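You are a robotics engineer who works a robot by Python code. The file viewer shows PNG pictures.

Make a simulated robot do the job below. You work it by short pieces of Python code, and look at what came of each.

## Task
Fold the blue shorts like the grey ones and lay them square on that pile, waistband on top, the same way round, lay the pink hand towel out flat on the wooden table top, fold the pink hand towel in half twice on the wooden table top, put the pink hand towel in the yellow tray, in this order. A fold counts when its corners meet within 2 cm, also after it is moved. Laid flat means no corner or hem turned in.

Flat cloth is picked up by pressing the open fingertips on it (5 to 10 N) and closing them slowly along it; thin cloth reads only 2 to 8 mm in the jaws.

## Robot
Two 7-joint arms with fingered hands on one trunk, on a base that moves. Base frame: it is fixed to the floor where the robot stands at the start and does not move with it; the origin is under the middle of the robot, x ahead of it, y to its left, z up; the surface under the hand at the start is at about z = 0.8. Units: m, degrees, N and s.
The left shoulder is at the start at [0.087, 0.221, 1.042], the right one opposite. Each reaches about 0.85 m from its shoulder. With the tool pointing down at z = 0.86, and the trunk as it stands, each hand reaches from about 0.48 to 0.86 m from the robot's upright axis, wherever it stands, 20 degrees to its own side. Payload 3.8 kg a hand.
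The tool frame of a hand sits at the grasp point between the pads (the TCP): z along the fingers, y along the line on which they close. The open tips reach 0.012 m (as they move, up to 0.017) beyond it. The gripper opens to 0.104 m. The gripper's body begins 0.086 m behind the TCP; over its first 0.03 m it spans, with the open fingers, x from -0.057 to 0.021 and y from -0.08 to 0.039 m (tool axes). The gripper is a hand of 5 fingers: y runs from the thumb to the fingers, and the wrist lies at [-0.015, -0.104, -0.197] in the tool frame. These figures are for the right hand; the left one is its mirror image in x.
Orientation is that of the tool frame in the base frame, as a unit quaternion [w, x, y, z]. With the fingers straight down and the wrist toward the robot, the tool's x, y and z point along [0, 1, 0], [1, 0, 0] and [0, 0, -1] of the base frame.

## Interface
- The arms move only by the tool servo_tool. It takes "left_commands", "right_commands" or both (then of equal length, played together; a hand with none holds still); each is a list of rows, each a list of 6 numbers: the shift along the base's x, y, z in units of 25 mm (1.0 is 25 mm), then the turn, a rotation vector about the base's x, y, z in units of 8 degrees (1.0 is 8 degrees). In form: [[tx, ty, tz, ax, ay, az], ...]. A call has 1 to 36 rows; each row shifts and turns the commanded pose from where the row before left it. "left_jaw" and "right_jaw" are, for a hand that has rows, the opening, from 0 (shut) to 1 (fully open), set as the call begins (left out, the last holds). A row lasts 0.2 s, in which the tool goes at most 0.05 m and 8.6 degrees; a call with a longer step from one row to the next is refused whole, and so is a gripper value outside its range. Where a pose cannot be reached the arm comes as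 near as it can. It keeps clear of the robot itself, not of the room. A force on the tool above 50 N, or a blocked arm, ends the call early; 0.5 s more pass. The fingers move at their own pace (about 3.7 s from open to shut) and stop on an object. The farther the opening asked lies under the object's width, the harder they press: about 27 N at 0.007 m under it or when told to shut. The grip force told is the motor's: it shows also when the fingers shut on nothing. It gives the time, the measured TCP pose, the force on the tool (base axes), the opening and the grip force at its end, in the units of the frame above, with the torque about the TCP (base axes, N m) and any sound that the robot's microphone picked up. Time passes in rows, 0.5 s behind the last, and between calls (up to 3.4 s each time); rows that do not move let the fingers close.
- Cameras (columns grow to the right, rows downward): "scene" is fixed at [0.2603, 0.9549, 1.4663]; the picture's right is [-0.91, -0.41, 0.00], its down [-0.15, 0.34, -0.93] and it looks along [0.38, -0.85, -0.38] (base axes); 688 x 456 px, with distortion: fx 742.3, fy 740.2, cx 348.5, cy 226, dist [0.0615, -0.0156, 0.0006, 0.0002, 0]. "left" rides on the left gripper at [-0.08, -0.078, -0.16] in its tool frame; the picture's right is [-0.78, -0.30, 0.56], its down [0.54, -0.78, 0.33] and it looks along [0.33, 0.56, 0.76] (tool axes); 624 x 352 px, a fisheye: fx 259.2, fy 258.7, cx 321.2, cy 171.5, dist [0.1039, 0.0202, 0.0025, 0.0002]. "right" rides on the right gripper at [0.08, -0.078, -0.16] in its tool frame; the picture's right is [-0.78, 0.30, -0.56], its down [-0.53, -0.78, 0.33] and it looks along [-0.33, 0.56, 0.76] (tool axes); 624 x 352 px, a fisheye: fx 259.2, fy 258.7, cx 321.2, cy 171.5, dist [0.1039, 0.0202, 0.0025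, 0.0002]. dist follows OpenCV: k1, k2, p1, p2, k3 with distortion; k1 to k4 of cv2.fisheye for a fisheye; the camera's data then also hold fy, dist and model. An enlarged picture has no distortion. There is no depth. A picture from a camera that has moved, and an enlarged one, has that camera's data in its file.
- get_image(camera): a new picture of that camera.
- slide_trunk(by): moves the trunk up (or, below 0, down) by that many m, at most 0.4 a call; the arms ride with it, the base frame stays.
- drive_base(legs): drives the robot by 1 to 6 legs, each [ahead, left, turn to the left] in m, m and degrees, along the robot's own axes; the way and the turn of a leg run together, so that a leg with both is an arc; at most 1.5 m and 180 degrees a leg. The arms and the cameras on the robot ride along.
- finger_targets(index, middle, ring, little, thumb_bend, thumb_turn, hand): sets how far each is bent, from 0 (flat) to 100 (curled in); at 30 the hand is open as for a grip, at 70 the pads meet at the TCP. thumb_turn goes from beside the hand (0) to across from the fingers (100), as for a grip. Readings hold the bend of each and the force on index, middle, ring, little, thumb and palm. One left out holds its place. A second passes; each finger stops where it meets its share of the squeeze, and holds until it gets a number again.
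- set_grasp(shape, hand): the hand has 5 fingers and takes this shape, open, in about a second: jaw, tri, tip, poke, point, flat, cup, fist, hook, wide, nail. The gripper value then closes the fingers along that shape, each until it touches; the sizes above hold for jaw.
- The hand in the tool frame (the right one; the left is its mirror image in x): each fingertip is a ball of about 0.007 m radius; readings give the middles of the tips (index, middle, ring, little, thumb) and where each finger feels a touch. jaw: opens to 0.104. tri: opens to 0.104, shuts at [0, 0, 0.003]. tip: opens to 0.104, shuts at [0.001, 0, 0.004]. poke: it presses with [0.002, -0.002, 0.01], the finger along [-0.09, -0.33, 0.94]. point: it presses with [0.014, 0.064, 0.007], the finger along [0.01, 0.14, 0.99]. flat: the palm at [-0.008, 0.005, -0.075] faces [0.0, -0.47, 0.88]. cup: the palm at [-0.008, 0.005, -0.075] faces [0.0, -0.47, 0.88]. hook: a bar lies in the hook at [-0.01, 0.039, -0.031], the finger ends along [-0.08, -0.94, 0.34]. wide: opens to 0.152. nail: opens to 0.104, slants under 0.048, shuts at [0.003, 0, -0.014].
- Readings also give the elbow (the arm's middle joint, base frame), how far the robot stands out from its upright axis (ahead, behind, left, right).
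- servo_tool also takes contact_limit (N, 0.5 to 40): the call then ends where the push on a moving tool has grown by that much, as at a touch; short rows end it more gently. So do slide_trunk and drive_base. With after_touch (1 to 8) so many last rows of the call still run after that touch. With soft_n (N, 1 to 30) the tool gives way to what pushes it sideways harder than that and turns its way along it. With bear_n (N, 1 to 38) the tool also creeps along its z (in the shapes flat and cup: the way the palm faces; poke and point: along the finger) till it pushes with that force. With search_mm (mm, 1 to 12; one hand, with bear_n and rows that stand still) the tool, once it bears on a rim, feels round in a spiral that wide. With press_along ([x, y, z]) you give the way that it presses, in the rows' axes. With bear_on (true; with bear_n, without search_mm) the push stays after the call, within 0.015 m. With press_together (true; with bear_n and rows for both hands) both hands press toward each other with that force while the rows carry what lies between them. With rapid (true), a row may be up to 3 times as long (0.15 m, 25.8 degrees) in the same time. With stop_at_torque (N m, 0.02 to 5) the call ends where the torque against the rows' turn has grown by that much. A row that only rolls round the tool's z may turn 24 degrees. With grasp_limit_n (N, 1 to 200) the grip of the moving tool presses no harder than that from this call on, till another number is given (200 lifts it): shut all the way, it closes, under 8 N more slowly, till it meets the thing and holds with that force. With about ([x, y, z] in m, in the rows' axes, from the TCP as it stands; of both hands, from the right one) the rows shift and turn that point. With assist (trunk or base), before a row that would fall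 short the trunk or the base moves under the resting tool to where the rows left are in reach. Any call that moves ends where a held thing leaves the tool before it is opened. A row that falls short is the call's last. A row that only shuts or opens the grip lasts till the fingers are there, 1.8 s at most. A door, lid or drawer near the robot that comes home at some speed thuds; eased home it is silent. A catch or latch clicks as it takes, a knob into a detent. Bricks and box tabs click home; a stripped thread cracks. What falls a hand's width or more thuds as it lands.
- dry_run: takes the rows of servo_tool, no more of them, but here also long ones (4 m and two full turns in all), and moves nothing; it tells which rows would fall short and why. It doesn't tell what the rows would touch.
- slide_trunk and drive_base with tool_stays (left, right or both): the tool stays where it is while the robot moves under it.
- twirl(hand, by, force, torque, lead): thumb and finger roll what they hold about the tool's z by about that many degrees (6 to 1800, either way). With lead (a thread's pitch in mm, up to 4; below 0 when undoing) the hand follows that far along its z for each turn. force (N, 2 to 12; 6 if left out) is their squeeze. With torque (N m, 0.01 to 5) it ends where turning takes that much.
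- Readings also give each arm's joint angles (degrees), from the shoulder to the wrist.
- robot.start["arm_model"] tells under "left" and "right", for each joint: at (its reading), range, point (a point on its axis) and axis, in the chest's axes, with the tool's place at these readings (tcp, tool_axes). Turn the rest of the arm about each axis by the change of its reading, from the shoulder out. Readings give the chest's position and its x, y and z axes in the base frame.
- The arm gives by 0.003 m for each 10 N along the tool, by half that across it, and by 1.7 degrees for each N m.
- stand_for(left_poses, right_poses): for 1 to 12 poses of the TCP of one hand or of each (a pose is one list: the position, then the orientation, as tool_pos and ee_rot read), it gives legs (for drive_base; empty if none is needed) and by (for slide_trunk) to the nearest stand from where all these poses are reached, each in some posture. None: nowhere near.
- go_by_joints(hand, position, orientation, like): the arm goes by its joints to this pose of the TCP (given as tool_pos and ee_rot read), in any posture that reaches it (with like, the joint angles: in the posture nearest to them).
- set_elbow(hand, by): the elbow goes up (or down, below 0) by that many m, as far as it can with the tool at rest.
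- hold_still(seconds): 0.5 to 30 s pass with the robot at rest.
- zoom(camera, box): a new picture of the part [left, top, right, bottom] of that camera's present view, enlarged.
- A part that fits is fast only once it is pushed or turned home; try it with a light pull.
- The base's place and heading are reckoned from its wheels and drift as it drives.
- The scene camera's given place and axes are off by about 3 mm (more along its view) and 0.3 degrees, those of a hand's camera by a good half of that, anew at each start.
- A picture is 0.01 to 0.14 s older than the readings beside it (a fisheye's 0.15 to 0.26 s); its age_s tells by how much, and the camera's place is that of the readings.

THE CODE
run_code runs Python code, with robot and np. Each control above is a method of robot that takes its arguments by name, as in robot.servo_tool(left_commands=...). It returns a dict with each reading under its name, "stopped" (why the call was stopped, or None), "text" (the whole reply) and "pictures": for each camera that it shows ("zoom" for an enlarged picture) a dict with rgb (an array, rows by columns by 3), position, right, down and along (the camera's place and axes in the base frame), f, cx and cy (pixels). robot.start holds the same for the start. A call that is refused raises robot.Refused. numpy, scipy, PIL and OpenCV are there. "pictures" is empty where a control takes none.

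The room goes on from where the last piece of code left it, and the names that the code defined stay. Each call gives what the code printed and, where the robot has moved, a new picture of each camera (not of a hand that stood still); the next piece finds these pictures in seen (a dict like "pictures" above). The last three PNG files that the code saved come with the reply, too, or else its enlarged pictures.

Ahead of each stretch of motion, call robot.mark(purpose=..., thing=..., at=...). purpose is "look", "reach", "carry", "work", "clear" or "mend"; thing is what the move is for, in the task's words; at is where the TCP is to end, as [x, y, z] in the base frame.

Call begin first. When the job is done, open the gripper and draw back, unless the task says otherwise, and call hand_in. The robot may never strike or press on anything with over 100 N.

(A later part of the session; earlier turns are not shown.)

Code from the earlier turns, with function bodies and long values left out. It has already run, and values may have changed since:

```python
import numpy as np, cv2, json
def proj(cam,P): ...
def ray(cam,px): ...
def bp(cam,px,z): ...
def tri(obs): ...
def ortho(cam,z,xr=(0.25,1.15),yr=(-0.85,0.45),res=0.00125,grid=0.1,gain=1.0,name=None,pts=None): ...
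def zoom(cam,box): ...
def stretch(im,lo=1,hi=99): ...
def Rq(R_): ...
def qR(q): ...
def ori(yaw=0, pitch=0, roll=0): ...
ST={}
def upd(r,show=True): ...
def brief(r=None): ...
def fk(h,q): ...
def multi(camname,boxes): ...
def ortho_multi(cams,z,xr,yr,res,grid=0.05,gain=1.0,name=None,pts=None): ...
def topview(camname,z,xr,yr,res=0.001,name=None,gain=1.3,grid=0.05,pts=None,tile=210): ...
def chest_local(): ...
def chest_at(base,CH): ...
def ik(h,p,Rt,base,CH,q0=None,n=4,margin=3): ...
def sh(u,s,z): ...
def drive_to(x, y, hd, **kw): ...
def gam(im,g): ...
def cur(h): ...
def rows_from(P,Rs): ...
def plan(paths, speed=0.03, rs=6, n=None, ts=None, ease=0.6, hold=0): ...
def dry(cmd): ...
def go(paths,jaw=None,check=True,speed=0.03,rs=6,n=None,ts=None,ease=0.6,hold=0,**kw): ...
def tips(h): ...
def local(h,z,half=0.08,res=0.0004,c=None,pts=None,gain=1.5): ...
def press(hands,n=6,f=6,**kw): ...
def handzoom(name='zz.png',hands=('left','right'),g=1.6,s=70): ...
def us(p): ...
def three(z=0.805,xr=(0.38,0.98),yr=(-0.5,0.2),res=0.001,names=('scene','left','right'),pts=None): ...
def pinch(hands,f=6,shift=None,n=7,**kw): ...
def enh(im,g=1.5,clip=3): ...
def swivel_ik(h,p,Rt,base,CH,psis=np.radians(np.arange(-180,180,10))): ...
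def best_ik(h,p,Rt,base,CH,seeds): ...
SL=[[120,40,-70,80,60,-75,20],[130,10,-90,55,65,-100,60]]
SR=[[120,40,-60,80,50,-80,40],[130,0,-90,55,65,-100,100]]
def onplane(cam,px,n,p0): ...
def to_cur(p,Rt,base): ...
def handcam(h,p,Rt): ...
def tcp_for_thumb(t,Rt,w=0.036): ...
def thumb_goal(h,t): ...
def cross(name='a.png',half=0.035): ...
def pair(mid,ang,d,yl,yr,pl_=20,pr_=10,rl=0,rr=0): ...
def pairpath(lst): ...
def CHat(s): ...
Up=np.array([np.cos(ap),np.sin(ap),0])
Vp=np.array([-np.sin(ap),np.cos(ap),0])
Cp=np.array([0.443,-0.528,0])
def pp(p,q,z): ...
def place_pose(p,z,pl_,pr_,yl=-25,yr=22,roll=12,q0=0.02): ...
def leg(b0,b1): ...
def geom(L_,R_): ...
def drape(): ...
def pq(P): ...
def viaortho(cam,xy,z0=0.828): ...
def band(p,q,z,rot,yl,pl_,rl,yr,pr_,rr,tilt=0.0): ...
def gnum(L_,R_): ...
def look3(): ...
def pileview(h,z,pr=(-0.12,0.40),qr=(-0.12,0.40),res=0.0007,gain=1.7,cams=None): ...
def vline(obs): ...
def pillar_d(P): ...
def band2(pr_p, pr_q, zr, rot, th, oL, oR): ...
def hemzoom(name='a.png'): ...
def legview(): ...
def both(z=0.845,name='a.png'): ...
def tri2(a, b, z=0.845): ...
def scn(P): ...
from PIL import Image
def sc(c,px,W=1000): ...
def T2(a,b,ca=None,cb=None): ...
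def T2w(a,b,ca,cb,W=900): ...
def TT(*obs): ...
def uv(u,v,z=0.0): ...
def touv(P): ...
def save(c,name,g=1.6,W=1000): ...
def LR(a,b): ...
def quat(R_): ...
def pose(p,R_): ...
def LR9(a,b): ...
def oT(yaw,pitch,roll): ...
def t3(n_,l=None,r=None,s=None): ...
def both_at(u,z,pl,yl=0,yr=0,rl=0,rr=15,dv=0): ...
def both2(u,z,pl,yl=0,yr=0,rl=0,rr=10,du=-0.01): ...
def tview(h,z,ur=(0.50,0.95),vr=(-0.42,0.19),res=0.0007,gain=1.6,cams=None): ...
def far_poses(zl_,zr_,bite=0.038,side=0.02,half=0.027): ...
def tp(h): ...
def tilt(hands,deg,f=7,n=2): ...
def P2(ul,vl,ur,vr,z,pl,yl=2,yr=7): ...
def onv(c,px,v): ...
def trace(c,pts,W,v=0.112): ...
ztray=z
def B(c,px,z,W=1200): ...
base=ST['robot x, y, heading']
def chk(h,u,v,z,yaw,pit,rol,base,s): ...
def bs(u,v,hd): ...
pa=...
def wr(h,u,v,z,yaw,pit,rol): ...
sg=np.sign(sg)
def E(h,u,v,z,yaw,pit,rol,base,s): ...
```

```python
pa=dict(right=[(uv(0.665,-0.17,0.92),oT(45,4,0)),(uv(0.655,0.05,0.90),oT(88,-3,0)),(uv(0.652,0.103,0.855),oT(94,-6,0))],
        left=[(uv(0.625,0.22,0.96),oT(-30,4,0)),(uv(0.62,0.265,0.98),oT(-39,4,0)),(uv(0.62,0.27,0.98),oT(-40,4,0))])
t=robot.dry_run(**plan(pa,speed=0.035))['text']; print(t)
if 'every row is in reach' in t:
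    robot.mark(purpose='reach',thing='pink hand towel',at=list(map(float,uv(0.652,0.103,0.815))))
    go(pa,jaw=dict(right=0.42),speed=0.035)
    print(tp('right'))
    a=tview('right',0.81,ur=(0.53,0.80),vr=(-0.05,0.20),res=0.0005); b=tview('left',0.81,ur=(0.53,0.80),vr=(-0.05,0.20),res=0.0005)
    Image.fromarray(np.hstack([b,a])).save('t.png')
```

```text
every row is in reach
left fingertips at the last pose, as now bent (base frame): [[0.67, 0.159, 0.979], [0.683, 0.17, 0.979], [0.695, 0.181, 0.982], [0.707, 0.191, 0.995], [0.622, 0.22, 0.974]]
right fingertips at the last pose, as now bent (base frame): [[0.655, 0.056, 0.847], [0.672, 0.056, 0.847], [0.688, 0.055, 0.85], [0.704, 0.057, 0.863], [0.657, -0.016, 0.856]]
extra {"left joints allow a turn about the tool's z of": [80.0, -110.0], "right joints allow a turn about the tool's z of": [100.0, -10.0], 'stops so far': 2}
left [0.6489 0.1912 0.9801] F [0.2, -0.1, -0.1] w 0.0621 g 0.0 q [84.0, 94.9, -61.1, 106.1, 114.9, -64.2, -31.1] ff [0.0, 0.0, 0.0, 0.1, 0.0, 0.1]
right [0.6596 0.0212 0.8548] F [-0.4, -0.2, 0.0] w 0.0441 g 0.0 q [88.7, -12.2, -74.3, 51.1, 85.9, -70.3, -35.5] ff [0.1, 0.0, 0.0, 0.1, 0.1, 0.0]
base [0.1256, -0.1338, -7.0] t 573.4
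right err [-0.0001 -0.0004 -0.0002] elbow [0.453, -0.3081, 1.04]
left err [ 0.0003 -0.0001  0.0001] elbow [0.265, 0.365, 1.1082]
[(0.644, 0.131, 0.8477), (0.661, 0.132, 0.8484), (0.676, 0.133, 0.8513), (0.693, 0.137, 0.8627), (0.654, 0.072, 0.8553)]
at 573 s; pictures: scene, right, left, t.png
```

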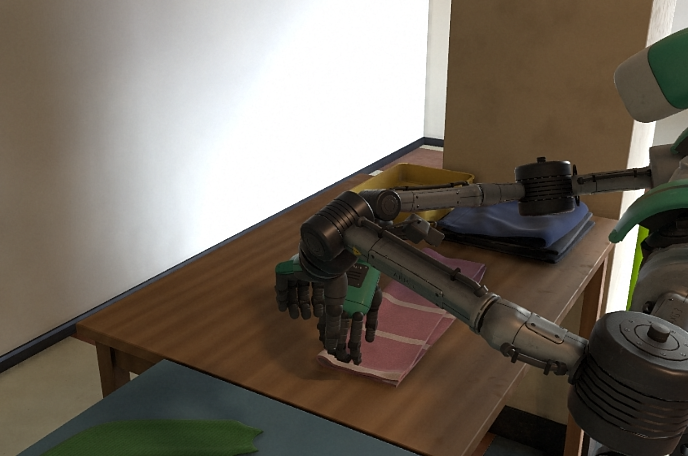

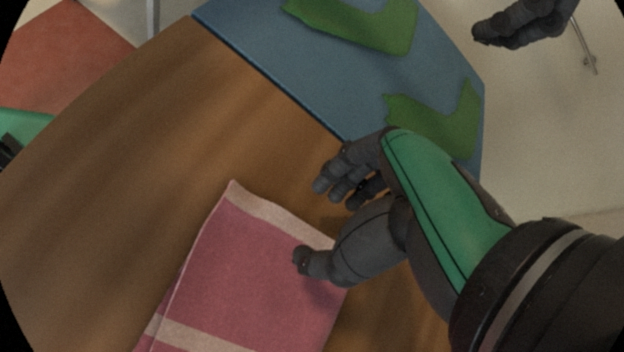

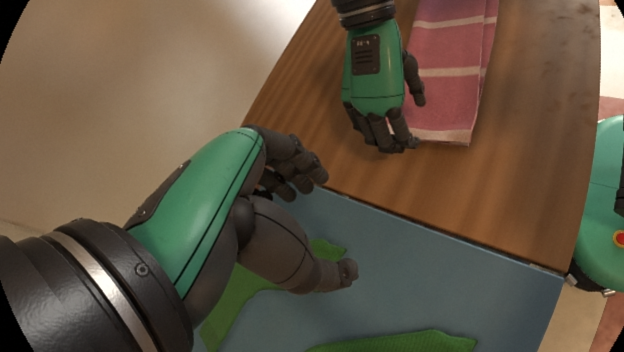

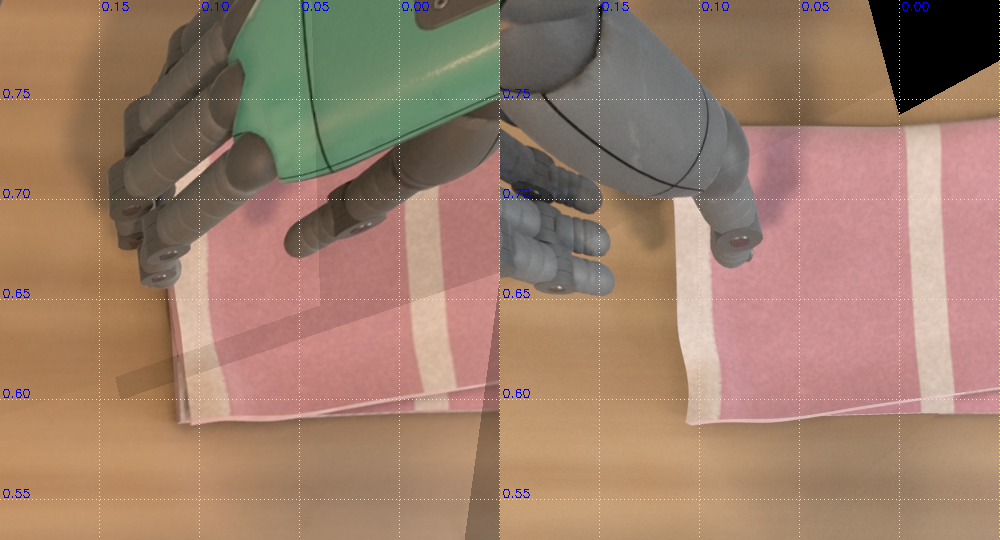

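```python
robot.mark(purpose='reach',thing='pink hand towel',at=list(map(float,uv(0.652,0.103,0.815))))
go(dict(right=[(uv(0.652,0.1035,0.822),oT(93,-6,0))]),speed=0.015,n=4)
press(['right'],n=7,f=7.5)
print(tp('right'),ST['right_torque'],ST['right_finger forces'],ST.get('right_touch'))
zl=zoom('left',[350,80,490,180]); save(zl,'a.png',1.3,900)
zr=zoom('right',[220,140,420,300]); save(zr,'b.png',1.5,900)
```

```text
extra {"right joints allow a turn about the tool's z of": [100.0, -10.0], 'stops so far': 2}
left [0.649  0.1913 0.9801] F [0.0, -0.4, 0.4] w 0.0621 g 0.1 q [84.2, 95.0, -60.9, 106.1, 115.0, -64.4, -31.0] ff [0.0, 0.1, 0.0, 0.1, 0.0, 0.0]
right [0.6599 0.0221 0.8226] F [0.0, 0.2, 0.4] w 0.0441 g 0.1 q [89.8, -11.5, -82.6, 50.4, 92.3, -64.1, -36.1] ff [0.0, 0.0, 0.0, 0.0, 0.0, 0.1]
base [0.1256, -0.1338, -7.0] t 574.7
right err [ 0.0001 -0.      0.0006] elbow [0.454, -0.311, 1.038]
extra {'left_mean force': [0.12, -0.29, 0.34], 'right_mean force': [0.58, 0.37, 4.71], 'right_touch': [[0.01, 0.0295, 0.0127], None, None, None, None], "right joints allow a turn about the tool's z of": [100.0, -10.0], 'stops so far': 2}
left [0.6483 0.1912 0.9806] F [0.1, -0.3, 0.5] w 0.0621 g 0.1 q [84.1, 95.0, -60.9, 106.1, 114.9, -64.3, -31.0] ff [0.0, 0.0, 0.0, 0.1, 0.1, 0.1]
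right [0.6599 0.0218 0.8158] F [1.4, 0.3, 9.3] w 0.0417 g 0.0 q [88.7, -11.1, -82.5, 50.7, 91.8, -63.1, -36.6] ff [7.4, 0.0, 0.0, 0.0, 0.1, 0.0]
base [0.1257, -0.1338, -7.0] t 576.3
[(0.645, 0.131, 0.8088), (0.661, 0.132, 0.8098), (0.677, 0.133, 0.8128), (0.693, 0.137, 0.8243), (0.654, 0.074, 0.8148)] [0.16, 0.01, -0.07] [7.4, 0.0, 0.0, 0.0, 0.1, 0.0] [[0.01, 0.0295, 0.0127], None, None, None, None]
at 576 s; pictures: scene, right, a.png, b.png
```

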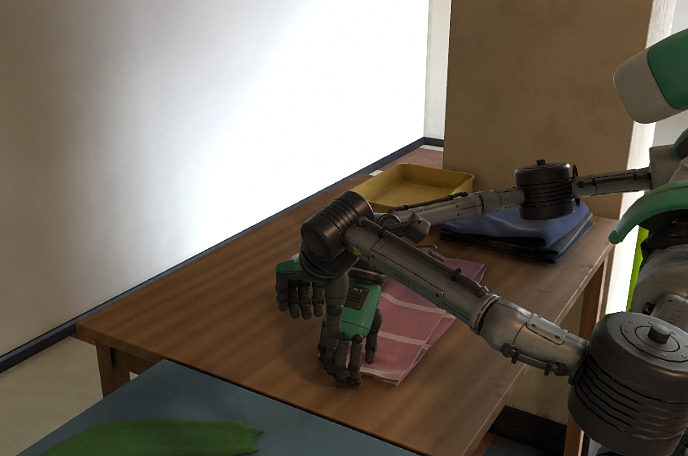

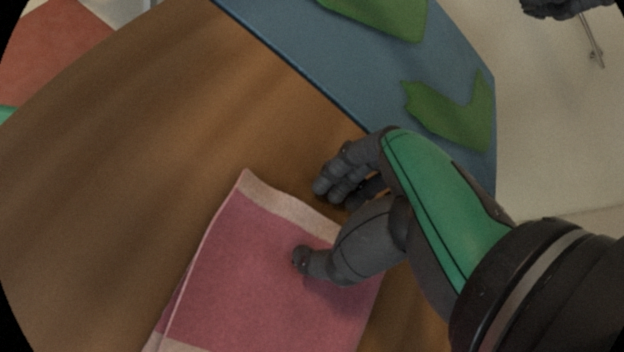

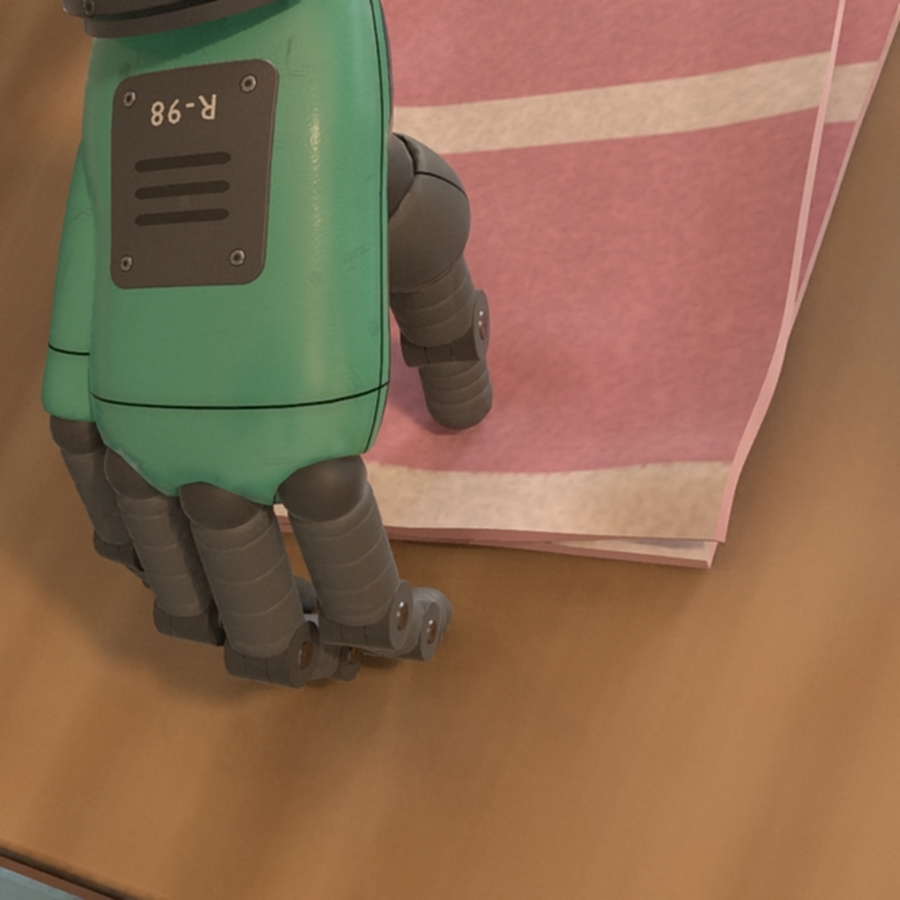

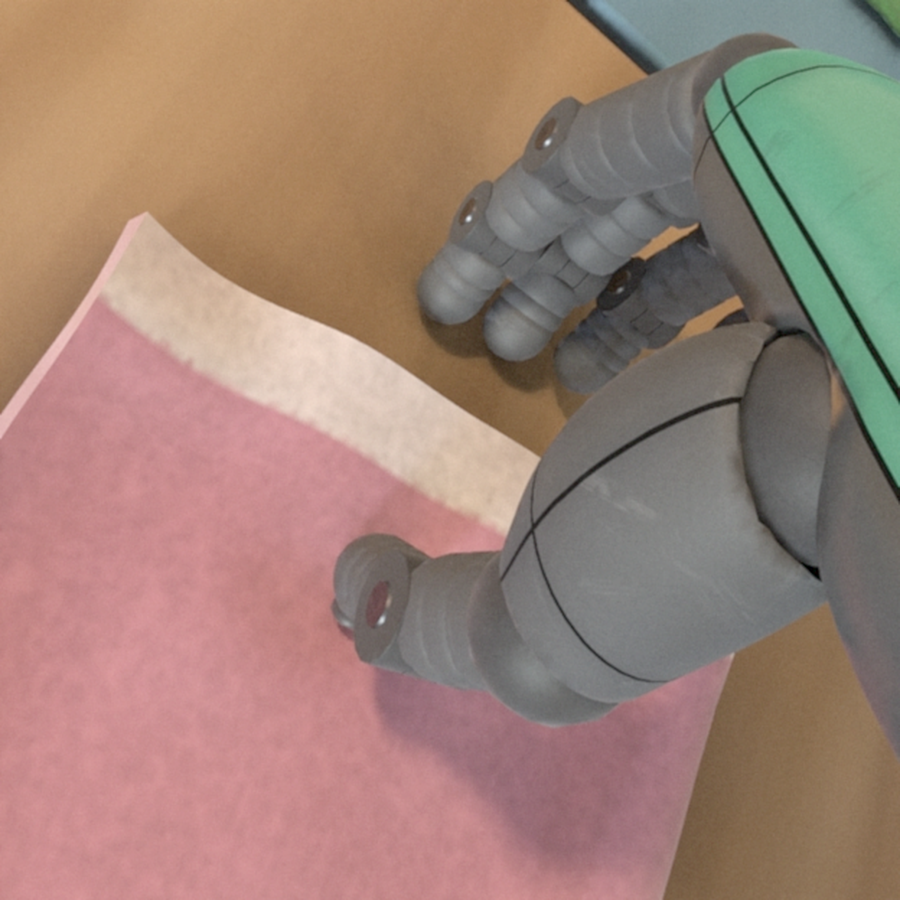

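```python
robot.mark(purpose='work',thing='pink hand towel',at=list(map(float,uv(0.652,0.092,0.815))))
pinch(['right'],f=8,shift=dict(right=-0.011),n=9)
print(tp('right'),ST['right_torque'],ST['right_finger forces'],ST.get('right_touch'))
zl=zoom('left',[350,80,490,180]); save(zl,'a.png',1.3,900)
zr=zoom('right',[220,140,420,300]); save(zr,'b.png',1.5,900)
zs=zoom('scene',[300,310,430,400]); save(zs,'c.png',1.5,900)
```

```text
extra {"right joints allow a turn about the tool's z of": [100.0, -20.0], 'stops so far': 2}
left [0.648  0.1916 0.9806] F [0.3, -0.3, 0.5] w 0.0621 g 0.1 q [84.1, 95.0, -60.9, 106.2, 115.0, -64.3, -31.0] ff [0.0, 0.1, 0.0, 0.0, 0.1, 0.1]
right [0.6584 0.012  0.815 ] F [0.1, 2.6, 7.3] w 0.0 g 27.2 q [88.5, -9.0, -82.5, 53.4, 91.4, -63.5, -35.9] ff [0.1, 0.0, 0.1, 0.0, 0.0, 0.1]
base [0.1256, -0.1338, -7.0] t 580.1
[(0.646, 0.093, 0.8128), (0.661, 0.095, 0.8093), (0.679, 0.095, 0.8136), (0.695, 0.098, 0.8271), (0.652, 0.078, 0.8132)] [-0.08, 0.01, 0.0] [0.1, 0.0, 0.1, 0.0, 0.0, 0.1] [[0.01, 0.0295, 0.0127], None, None, None, None]
at 581 s; pictures: scene, right, a.png, b.png, c.png
```

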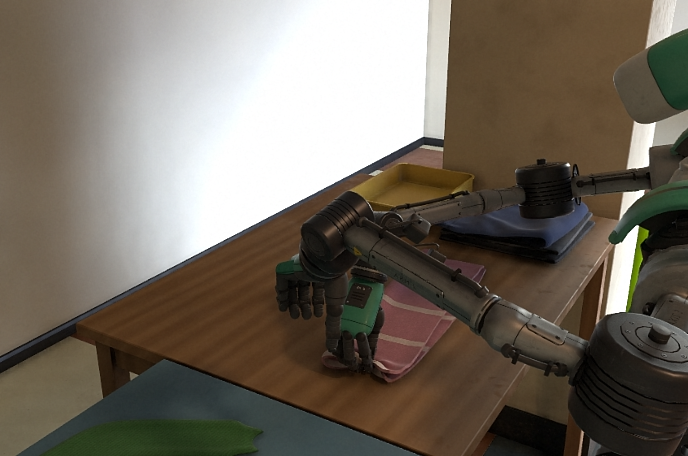

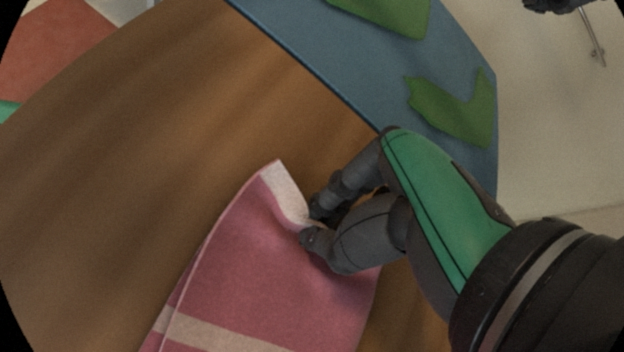

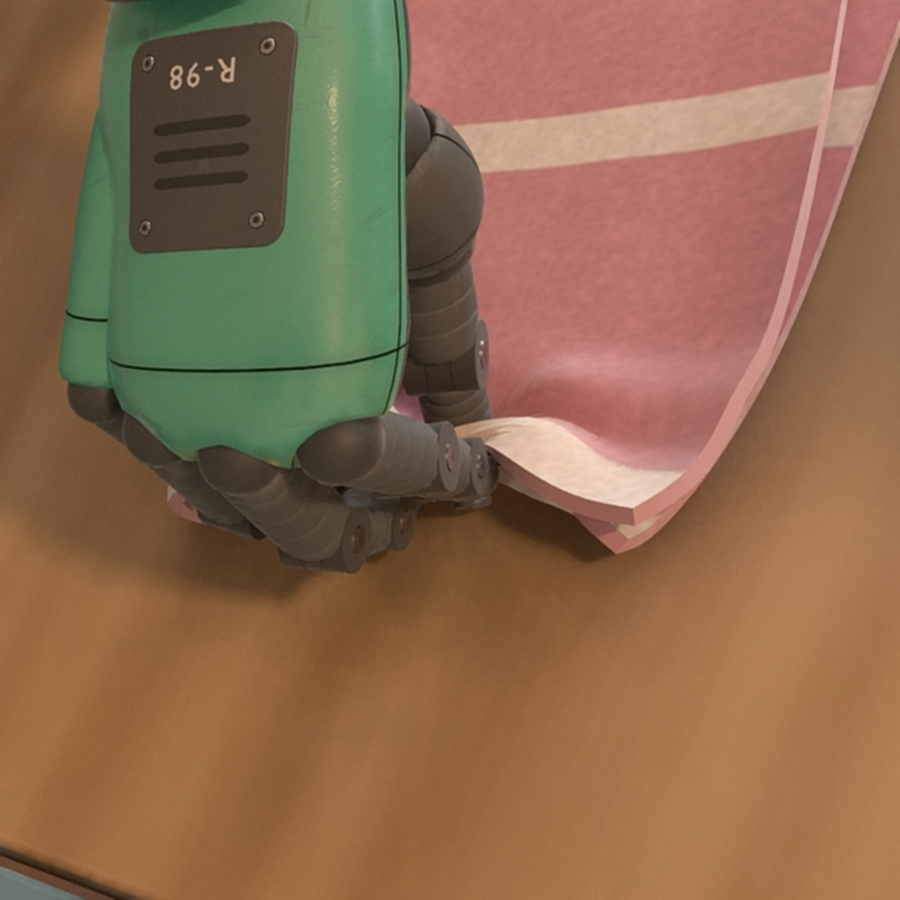

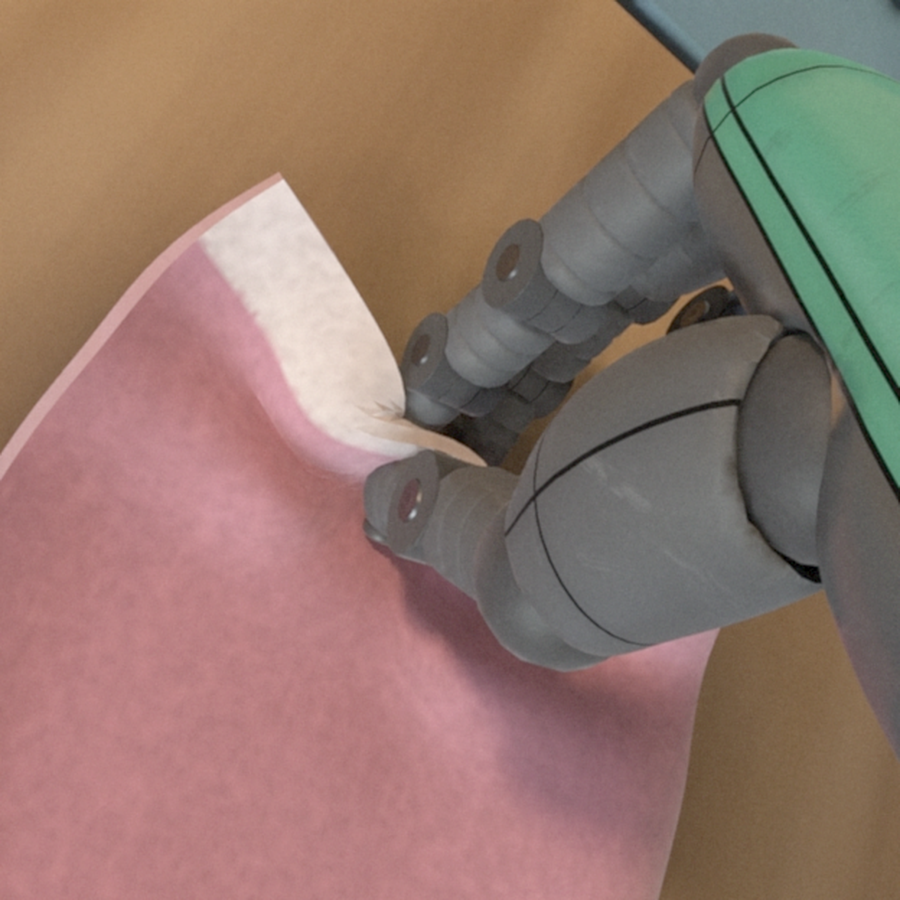

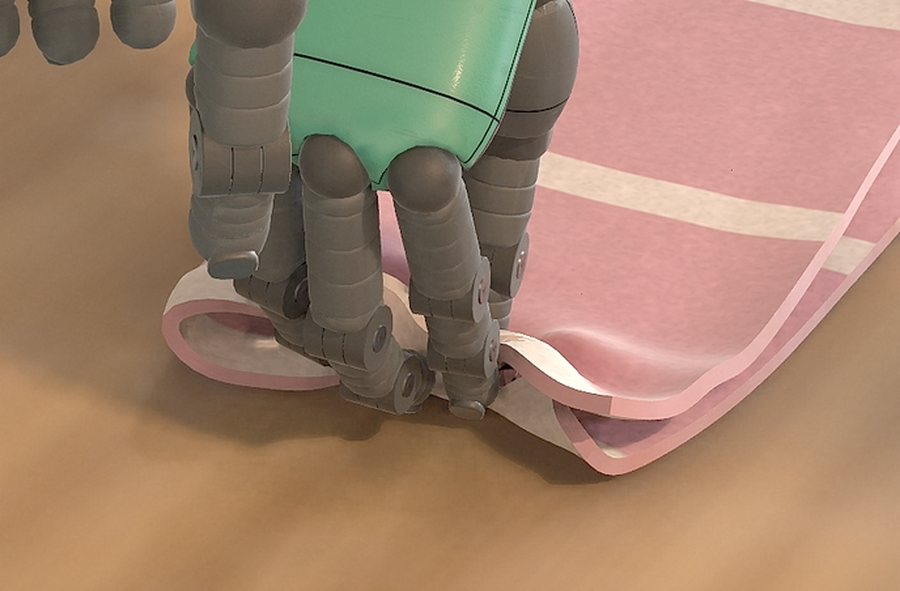

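```python
robot.mark(purpose='work',thing='pink hand towel',at=list(map(float,uv(0.686,-0.335,0.85))))
go(dict(right=[(uv(0.653,0.082,0.84),oT(93,-4,0)),(uv(0.657,0.03,0.90),oT(93.5,0,0))]),speed=0.018)
zl=zoom('left',[350,30,500,160]); save(zl,'a.png',1.3,900)
zs=zoom('scene',[310,270,470,390]); save(zs,'c.png',1.5,900)
```

```text
extra {"right joints allow a turn about the tool's z of": [150.0, -40.0], 'stops so far': 2}
left [0.6486 0.1913 0.9803] F [0.0, -0.2, 0.4] w 0.0621 g 0.0 q [84.2, 95.1, -60.9, 106.2, 115.0, -64.4, -31.0] ff [0.1, 0.0, 0.1, 0.0, 0.0, 0.0]
right [ 0.6557 -0.054   0.8953] F [0.4, 0.2, 0.0] w 0.0 g 26.9 q [93.6, 8.3, -78.4, 72.8, 98.7, -65.7, -33.2] ff [0.0, 0.0, 0.1, 0.0, 0.0, 0.0]
base [0.1256, -0.1338, -7.0] t 583.3
right err [ 0.     -0.0026 -0.0047] elbow [0.457, -0.413, 1.0569]
at 583 s; pictures: scene, right, a.png, c.png
```

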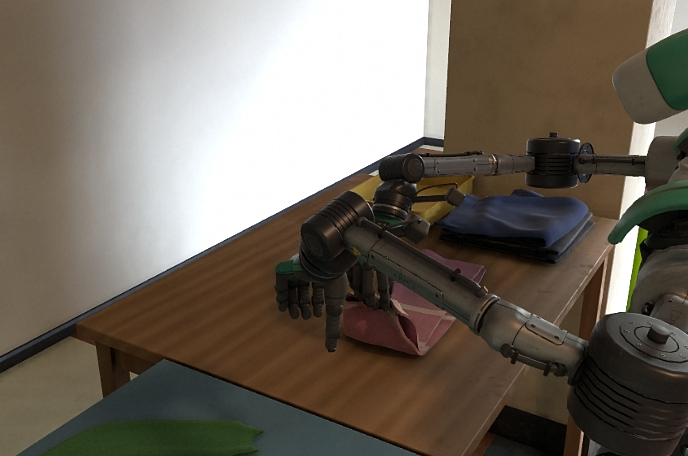

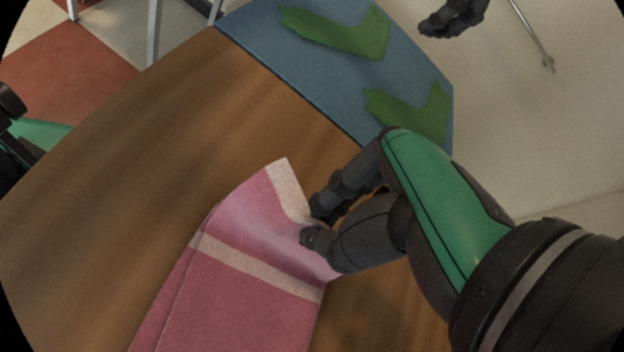

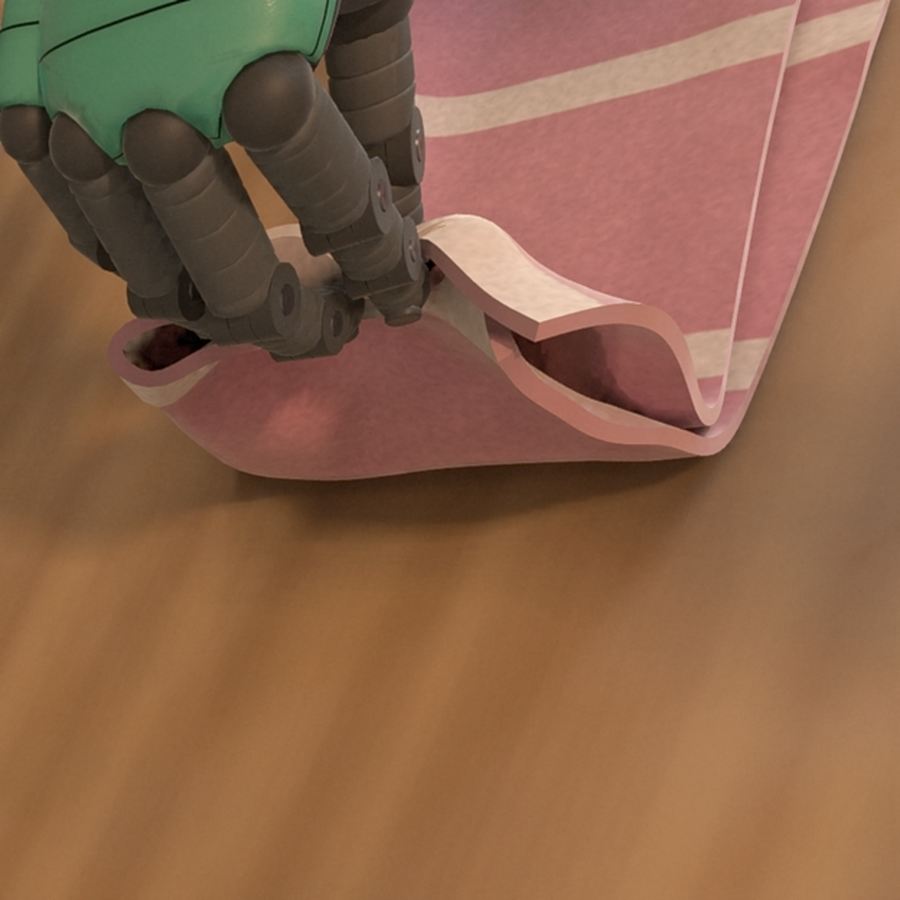

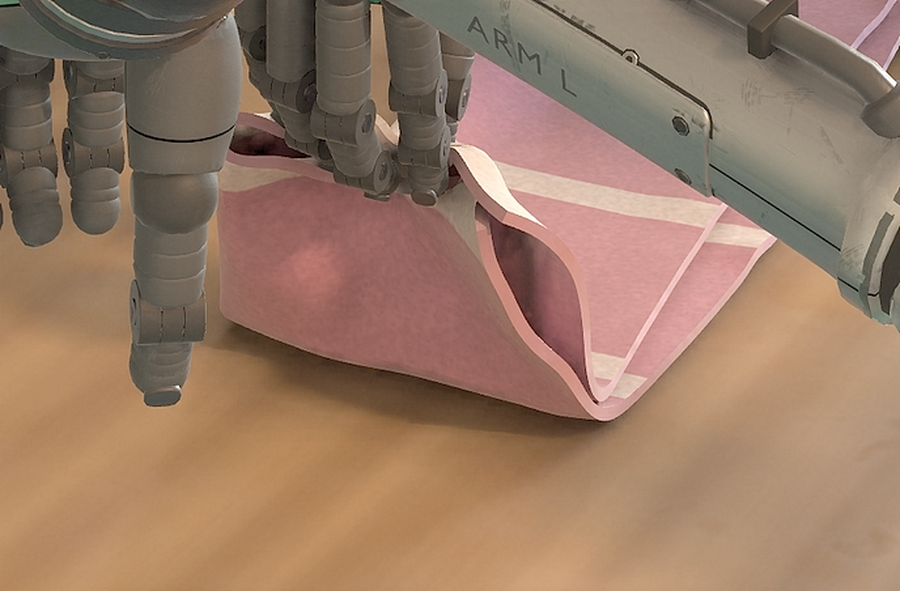

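```python
pa=dict(right=[(uv(0.664,-0.05,0.955),oT(93.5,5,0)),(uv(0.672,-0.13,0.97),oT(93.5,10,0)),(uv(0.682,-0.23,0.925),oT(93.5,15,0)),(uv(0.689,-0.305,0.872),oT(93.5,18,0))],
        left=[(uv(0.625,0.22,0.98),oT(-43,4,0)),(uv(0.635,0.13,0.98),oT(-50,4,0)),(uv(0.645,0.02,0.97),oT(-58,4,0)),(uv(0.65,-0.05,0.96),oT(-62,4,0))])
t=robot.dry_run(**plan(pa,speed=0.022))['text']; print(t)
if 'every row is in reach' in t:
    go(pa,speed=0.022)
    print(tp('right'))
    zr=zoom('right',[150,90,420,330]); save(zr,'b.png',1.5,900)
    zl=zoom('left',[330,40,540,250]); save(zl,'a.png',1.3,900)
```

```text
every row is in reach
left fingertips at the last pose, as now bent (base frame): [[0.647, -0.168, 0.958], [0.663, -0.163, 0.958], [0.678, -0.157, 0.961], [0.693, -0.152, 0.974], [0.625, -0.094, 0.954]]
right fingertips at the last pose, as now bent (base frame): [[0.64, -0.386, 0.869], [0.656, -0.385, 0.868], [0.673, -0.389, 0.871], [0.689, -0.393, 0.884], [0.645, -0.4, 0.865]]
extra {"left joints allow a turn about the tool's z of": [160.0, -190.0], "right joints allow a turn about the tool's z of": [230.0, -100.0], 'stops so far': 2}
left [ 0.6393 -0.1301  0.9596] F [-0.2, -0.2, 0.1] w 0.0621 g 0.1 q [88.6, 50.7, -65.1, 111.0, 90.1, -66.0, -4.2] ff [0.0, 0.0, 0.1, 0.0, 0.1, 0.1]
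right [ 0.6458 -0.3883  0.8721] F [-0.1, 0.4, 0.1] w 0.0 g 27.2 q [74.7, 52.6, -60.5, 78.4, 125.6, -77.8, -76.4] ff [0.0, 0.0, 0.0, 0.0, 0.0, 0.0]
base [0.1257, -0.1338, -7.0] t 588.0
right err [-0.0002 -0.0005  0.0001] elbow [0.3251, -0.6011, 1.015]
left err [ 0.0005 -0.0001 -0.0004] elbow [0.4519, 0.2581, 1.0581]
[(0.682, -0.303, 0.8692), (0.698, -0.301, 0.869), (0.716, -0.303, 0.8709), (0.732, -0.306, 0.8837), (0.689, -0.318, 0.8651)]
at 589 s; pictures: scene, right, left, b.png, a.png
```

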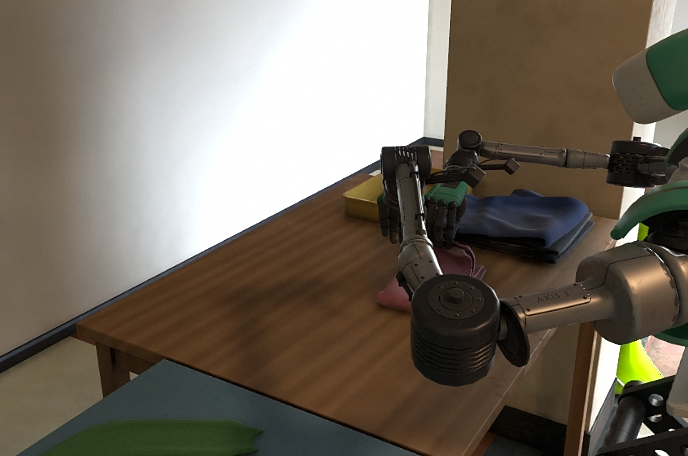

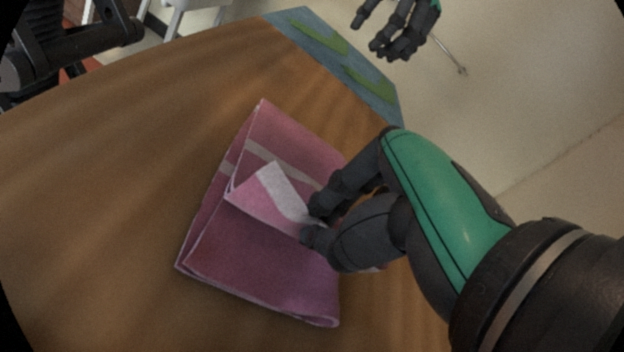

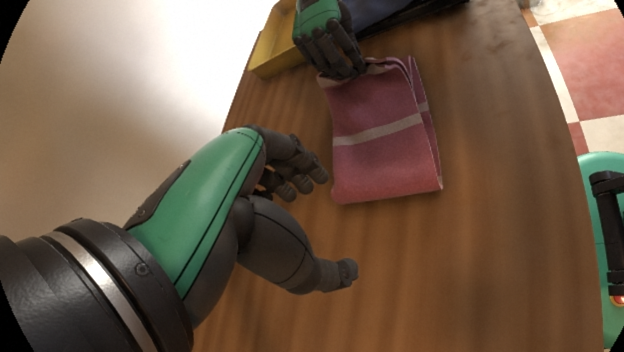

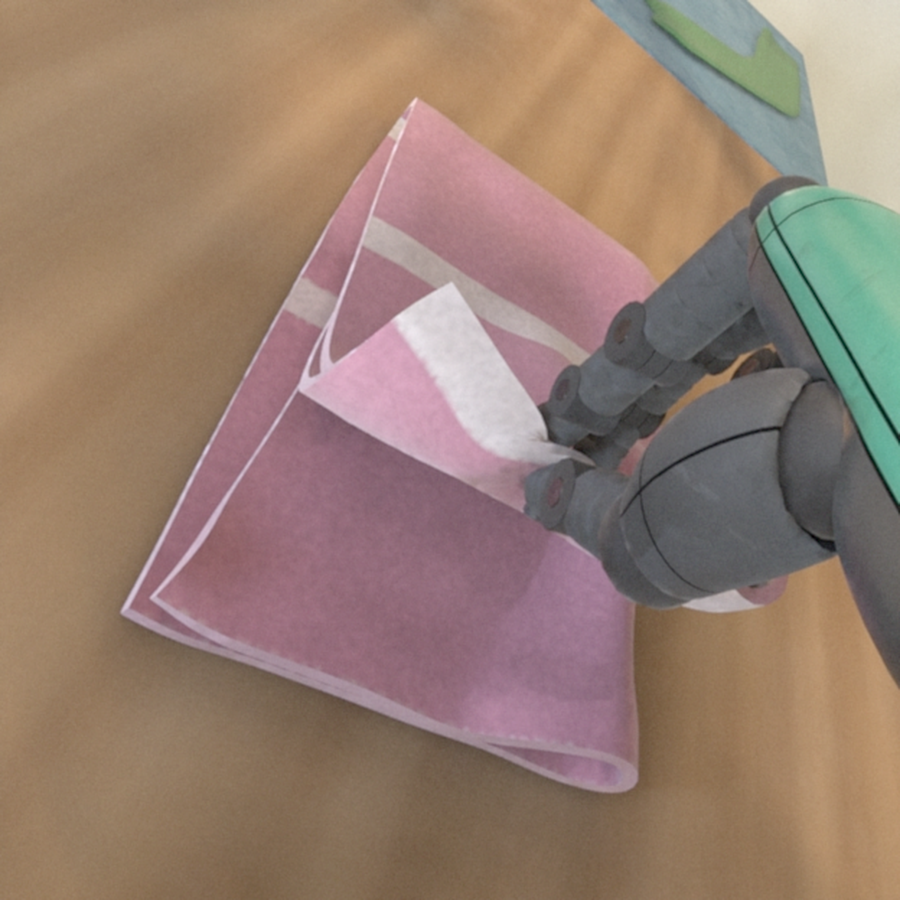

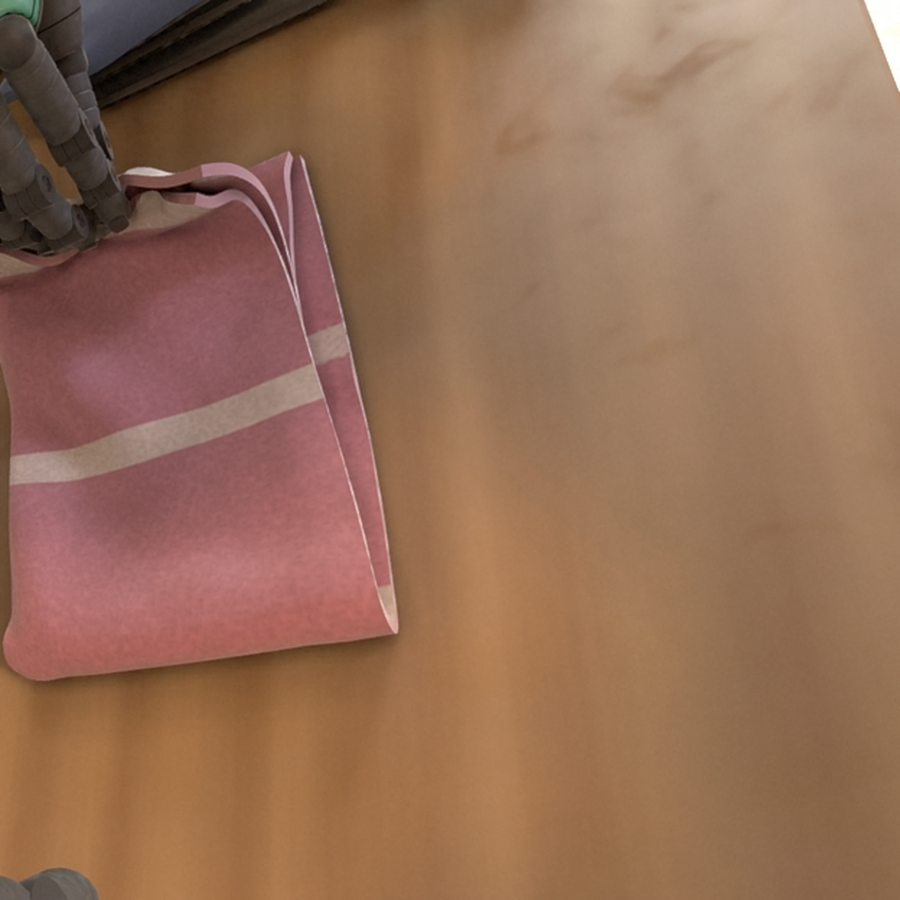

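```python
def T2(nm,a,b):
    P,res=LR9(a,b); print(nm,touv(P),P[2],res); return P
T2('bottom corner',(303,156),(122,612)); T2('2nd corner',(289,152),(152,598))
T2('bot stripe R',(344,323),(286,305)); T2('bot stripe L',(349,354),(301,278))
T2('top stripe R',(317,363),(365,245)); T2('top stripe L',(325,398),(373,216))
T2('fold',(397,633),(417,98)); T2('held inner corner',(201,168),(452,284))
for nm,px,z in [('bc',(122,612),0.803),('2c',(152,598),0.808),('bsR',(286,305),0.805),('bsL',(301,278),0.805),('loop',(637,778),0.812)]: print(nm,B(zr,px,z,900))
for nm,px,z in [('fold far',(25,678),0.82),('fold near',(397,633),0.812),('stripe far R',(12,456),0.835),('stripe far L',(12,483),0.835)]: print(nm,B(zl,px,z,900))
a=tview('right',0.815,ur=(0.55,0.82),vr=(-0.41,-0.08),res=0.0005); b=tview('left',0.815,ur=(0.55,0.82),vr=(-0.41,-0.08),res=0.0005)
Image.fromarray(np.hstack([b,a])).save('t.png')
```

```text
bottom corner [ 0.623 -0.362] 0.806 [0.0009 0.0009]
2nd corner [ 0.627 -0.359] 0.813 [0.0014 0.0014]
bot stripe R [ 0.609 -0.259] 0.806 [0.0001 0.0001]
bot stripe L [ 0.608 -0.244] 0.805 [0.0001 0.0001]
top stripe R [ 0.617 -0.23 ] 0.822 [0.0011 0.0011]
top stripe L [ 0.614 -0.214] 0.821 [0.0005 0.0005]
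fold [ 0.595 -0.118] 0.816 [0.0023 0.0023]
held inner corner [ 0.641 -0.29 ] 0.881 [0.0007 0.0007]
bc (array([ 0.574, -0.435,  0.803]), array([ 0.623, -0.361]))
2c (array([ 0.578, -0.432,  0.808]), array([ 0.626, -0.357]))
bsR (array([ 0.573, -0.332,  0.805]), array([ 0.609, -0.258]))
bsL (array([ 0.573, -0.318,  0.805]), array([ 0.608, -0.244]))
loop (array([ 0.722, -0.438,  0.812]), array([ 0.771, -0.345]))
fold far (array([ 0.717, -0.199,  0.82 ]), array([ 0.736, -0.109]))
fold near (array([ 0.575, -0.192,  0.812]), array([ 0.594, -0.12 ]))
stripe far R (array([ 0.716, -0.302,  0.835]), array([ 0.748, -0.211]))
stripe far L (array([ 0.716, -0.287,  0.835]), array([ 0.746, -0.196]))
at 592 s; pictures: t.png
```

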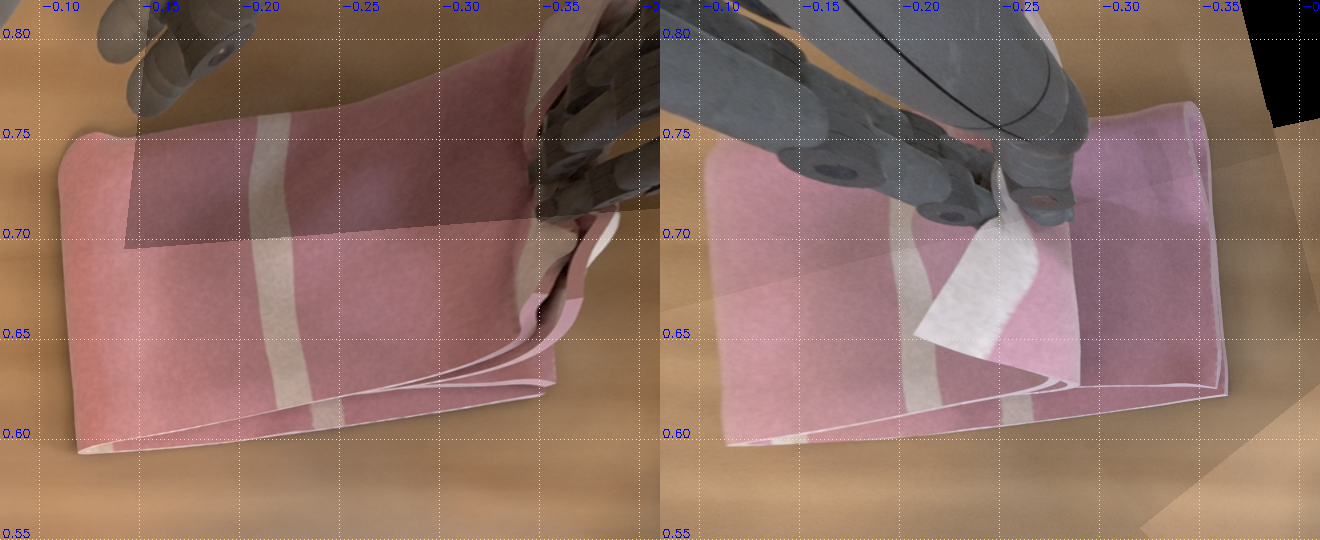

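```python
robot.mark(purpose='work',thing='pink hand towel',at=list(map(float,uv(0.686,-0.332,0.84))))
go(dict(right=[(uv(0.687,-0.323,0.856),oT(93.5,20,0)),(uv(0.686,-0.332,0.840),oT(93.5,21,0))]),speed=0.01)
print(tp('right'))
zr=zoom('right',[150,90,420,330]); save(zr,'b.png',1.5,900)
zl=zoom('left',[310,40,490,220]); save(zl,'a.png',1.3,900)
a=tview('right',0.82,ur=(0.55,0.82),vr=(-0.41,-0.08),res=0.0005); b=tview('left',0.82,ur=(0.55,0.82),vr=(-0.41,-0.08),res=0.0005)
Image.fromarray(np.hstack([b,a])).save('t.png')
```

```text
extra {"right joints allow a turn about the tool's z of": [230.0, -100.0], 'stops so far': 2}
left [ 0.6392 -0.1298  0.9594] F [-0.1, -0.1, 0.0] w 0.0621 g 0.0 q [88.6, 50.7, -65.0, 111.0, 90.1, -65.9, -4.2] ff [0.0, 0.0, 0.0, 0.0, 0.0, 0.0]
right [ 0.6396 -0.4133  0.8397] F [0.2, 0.6, 0.3] w 0.0 g 27.0 q [69.7, 53.5, -58.8, 74.1, 128.4, -79.0, -84.2] ff [0.1, 0.1, 0.0, 0.1, 0.1, 0.0]
base [0.1256, -0.1338, -7.0] t 593.9
right err [-0.0001  0.0009 -0.0003] elbow [0.315, -0.6029, 1.0021]
[(0.679, -0.328, 0.8369), (0.696, -0.325, 0.8353), (0.713, -0.329, 0.8386), (0.729, -0.332, 0.8513), (0.686, -0.343, 0.8321)]
at 594 s; pictures: scene, right, b.png, a.png, t.png
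```

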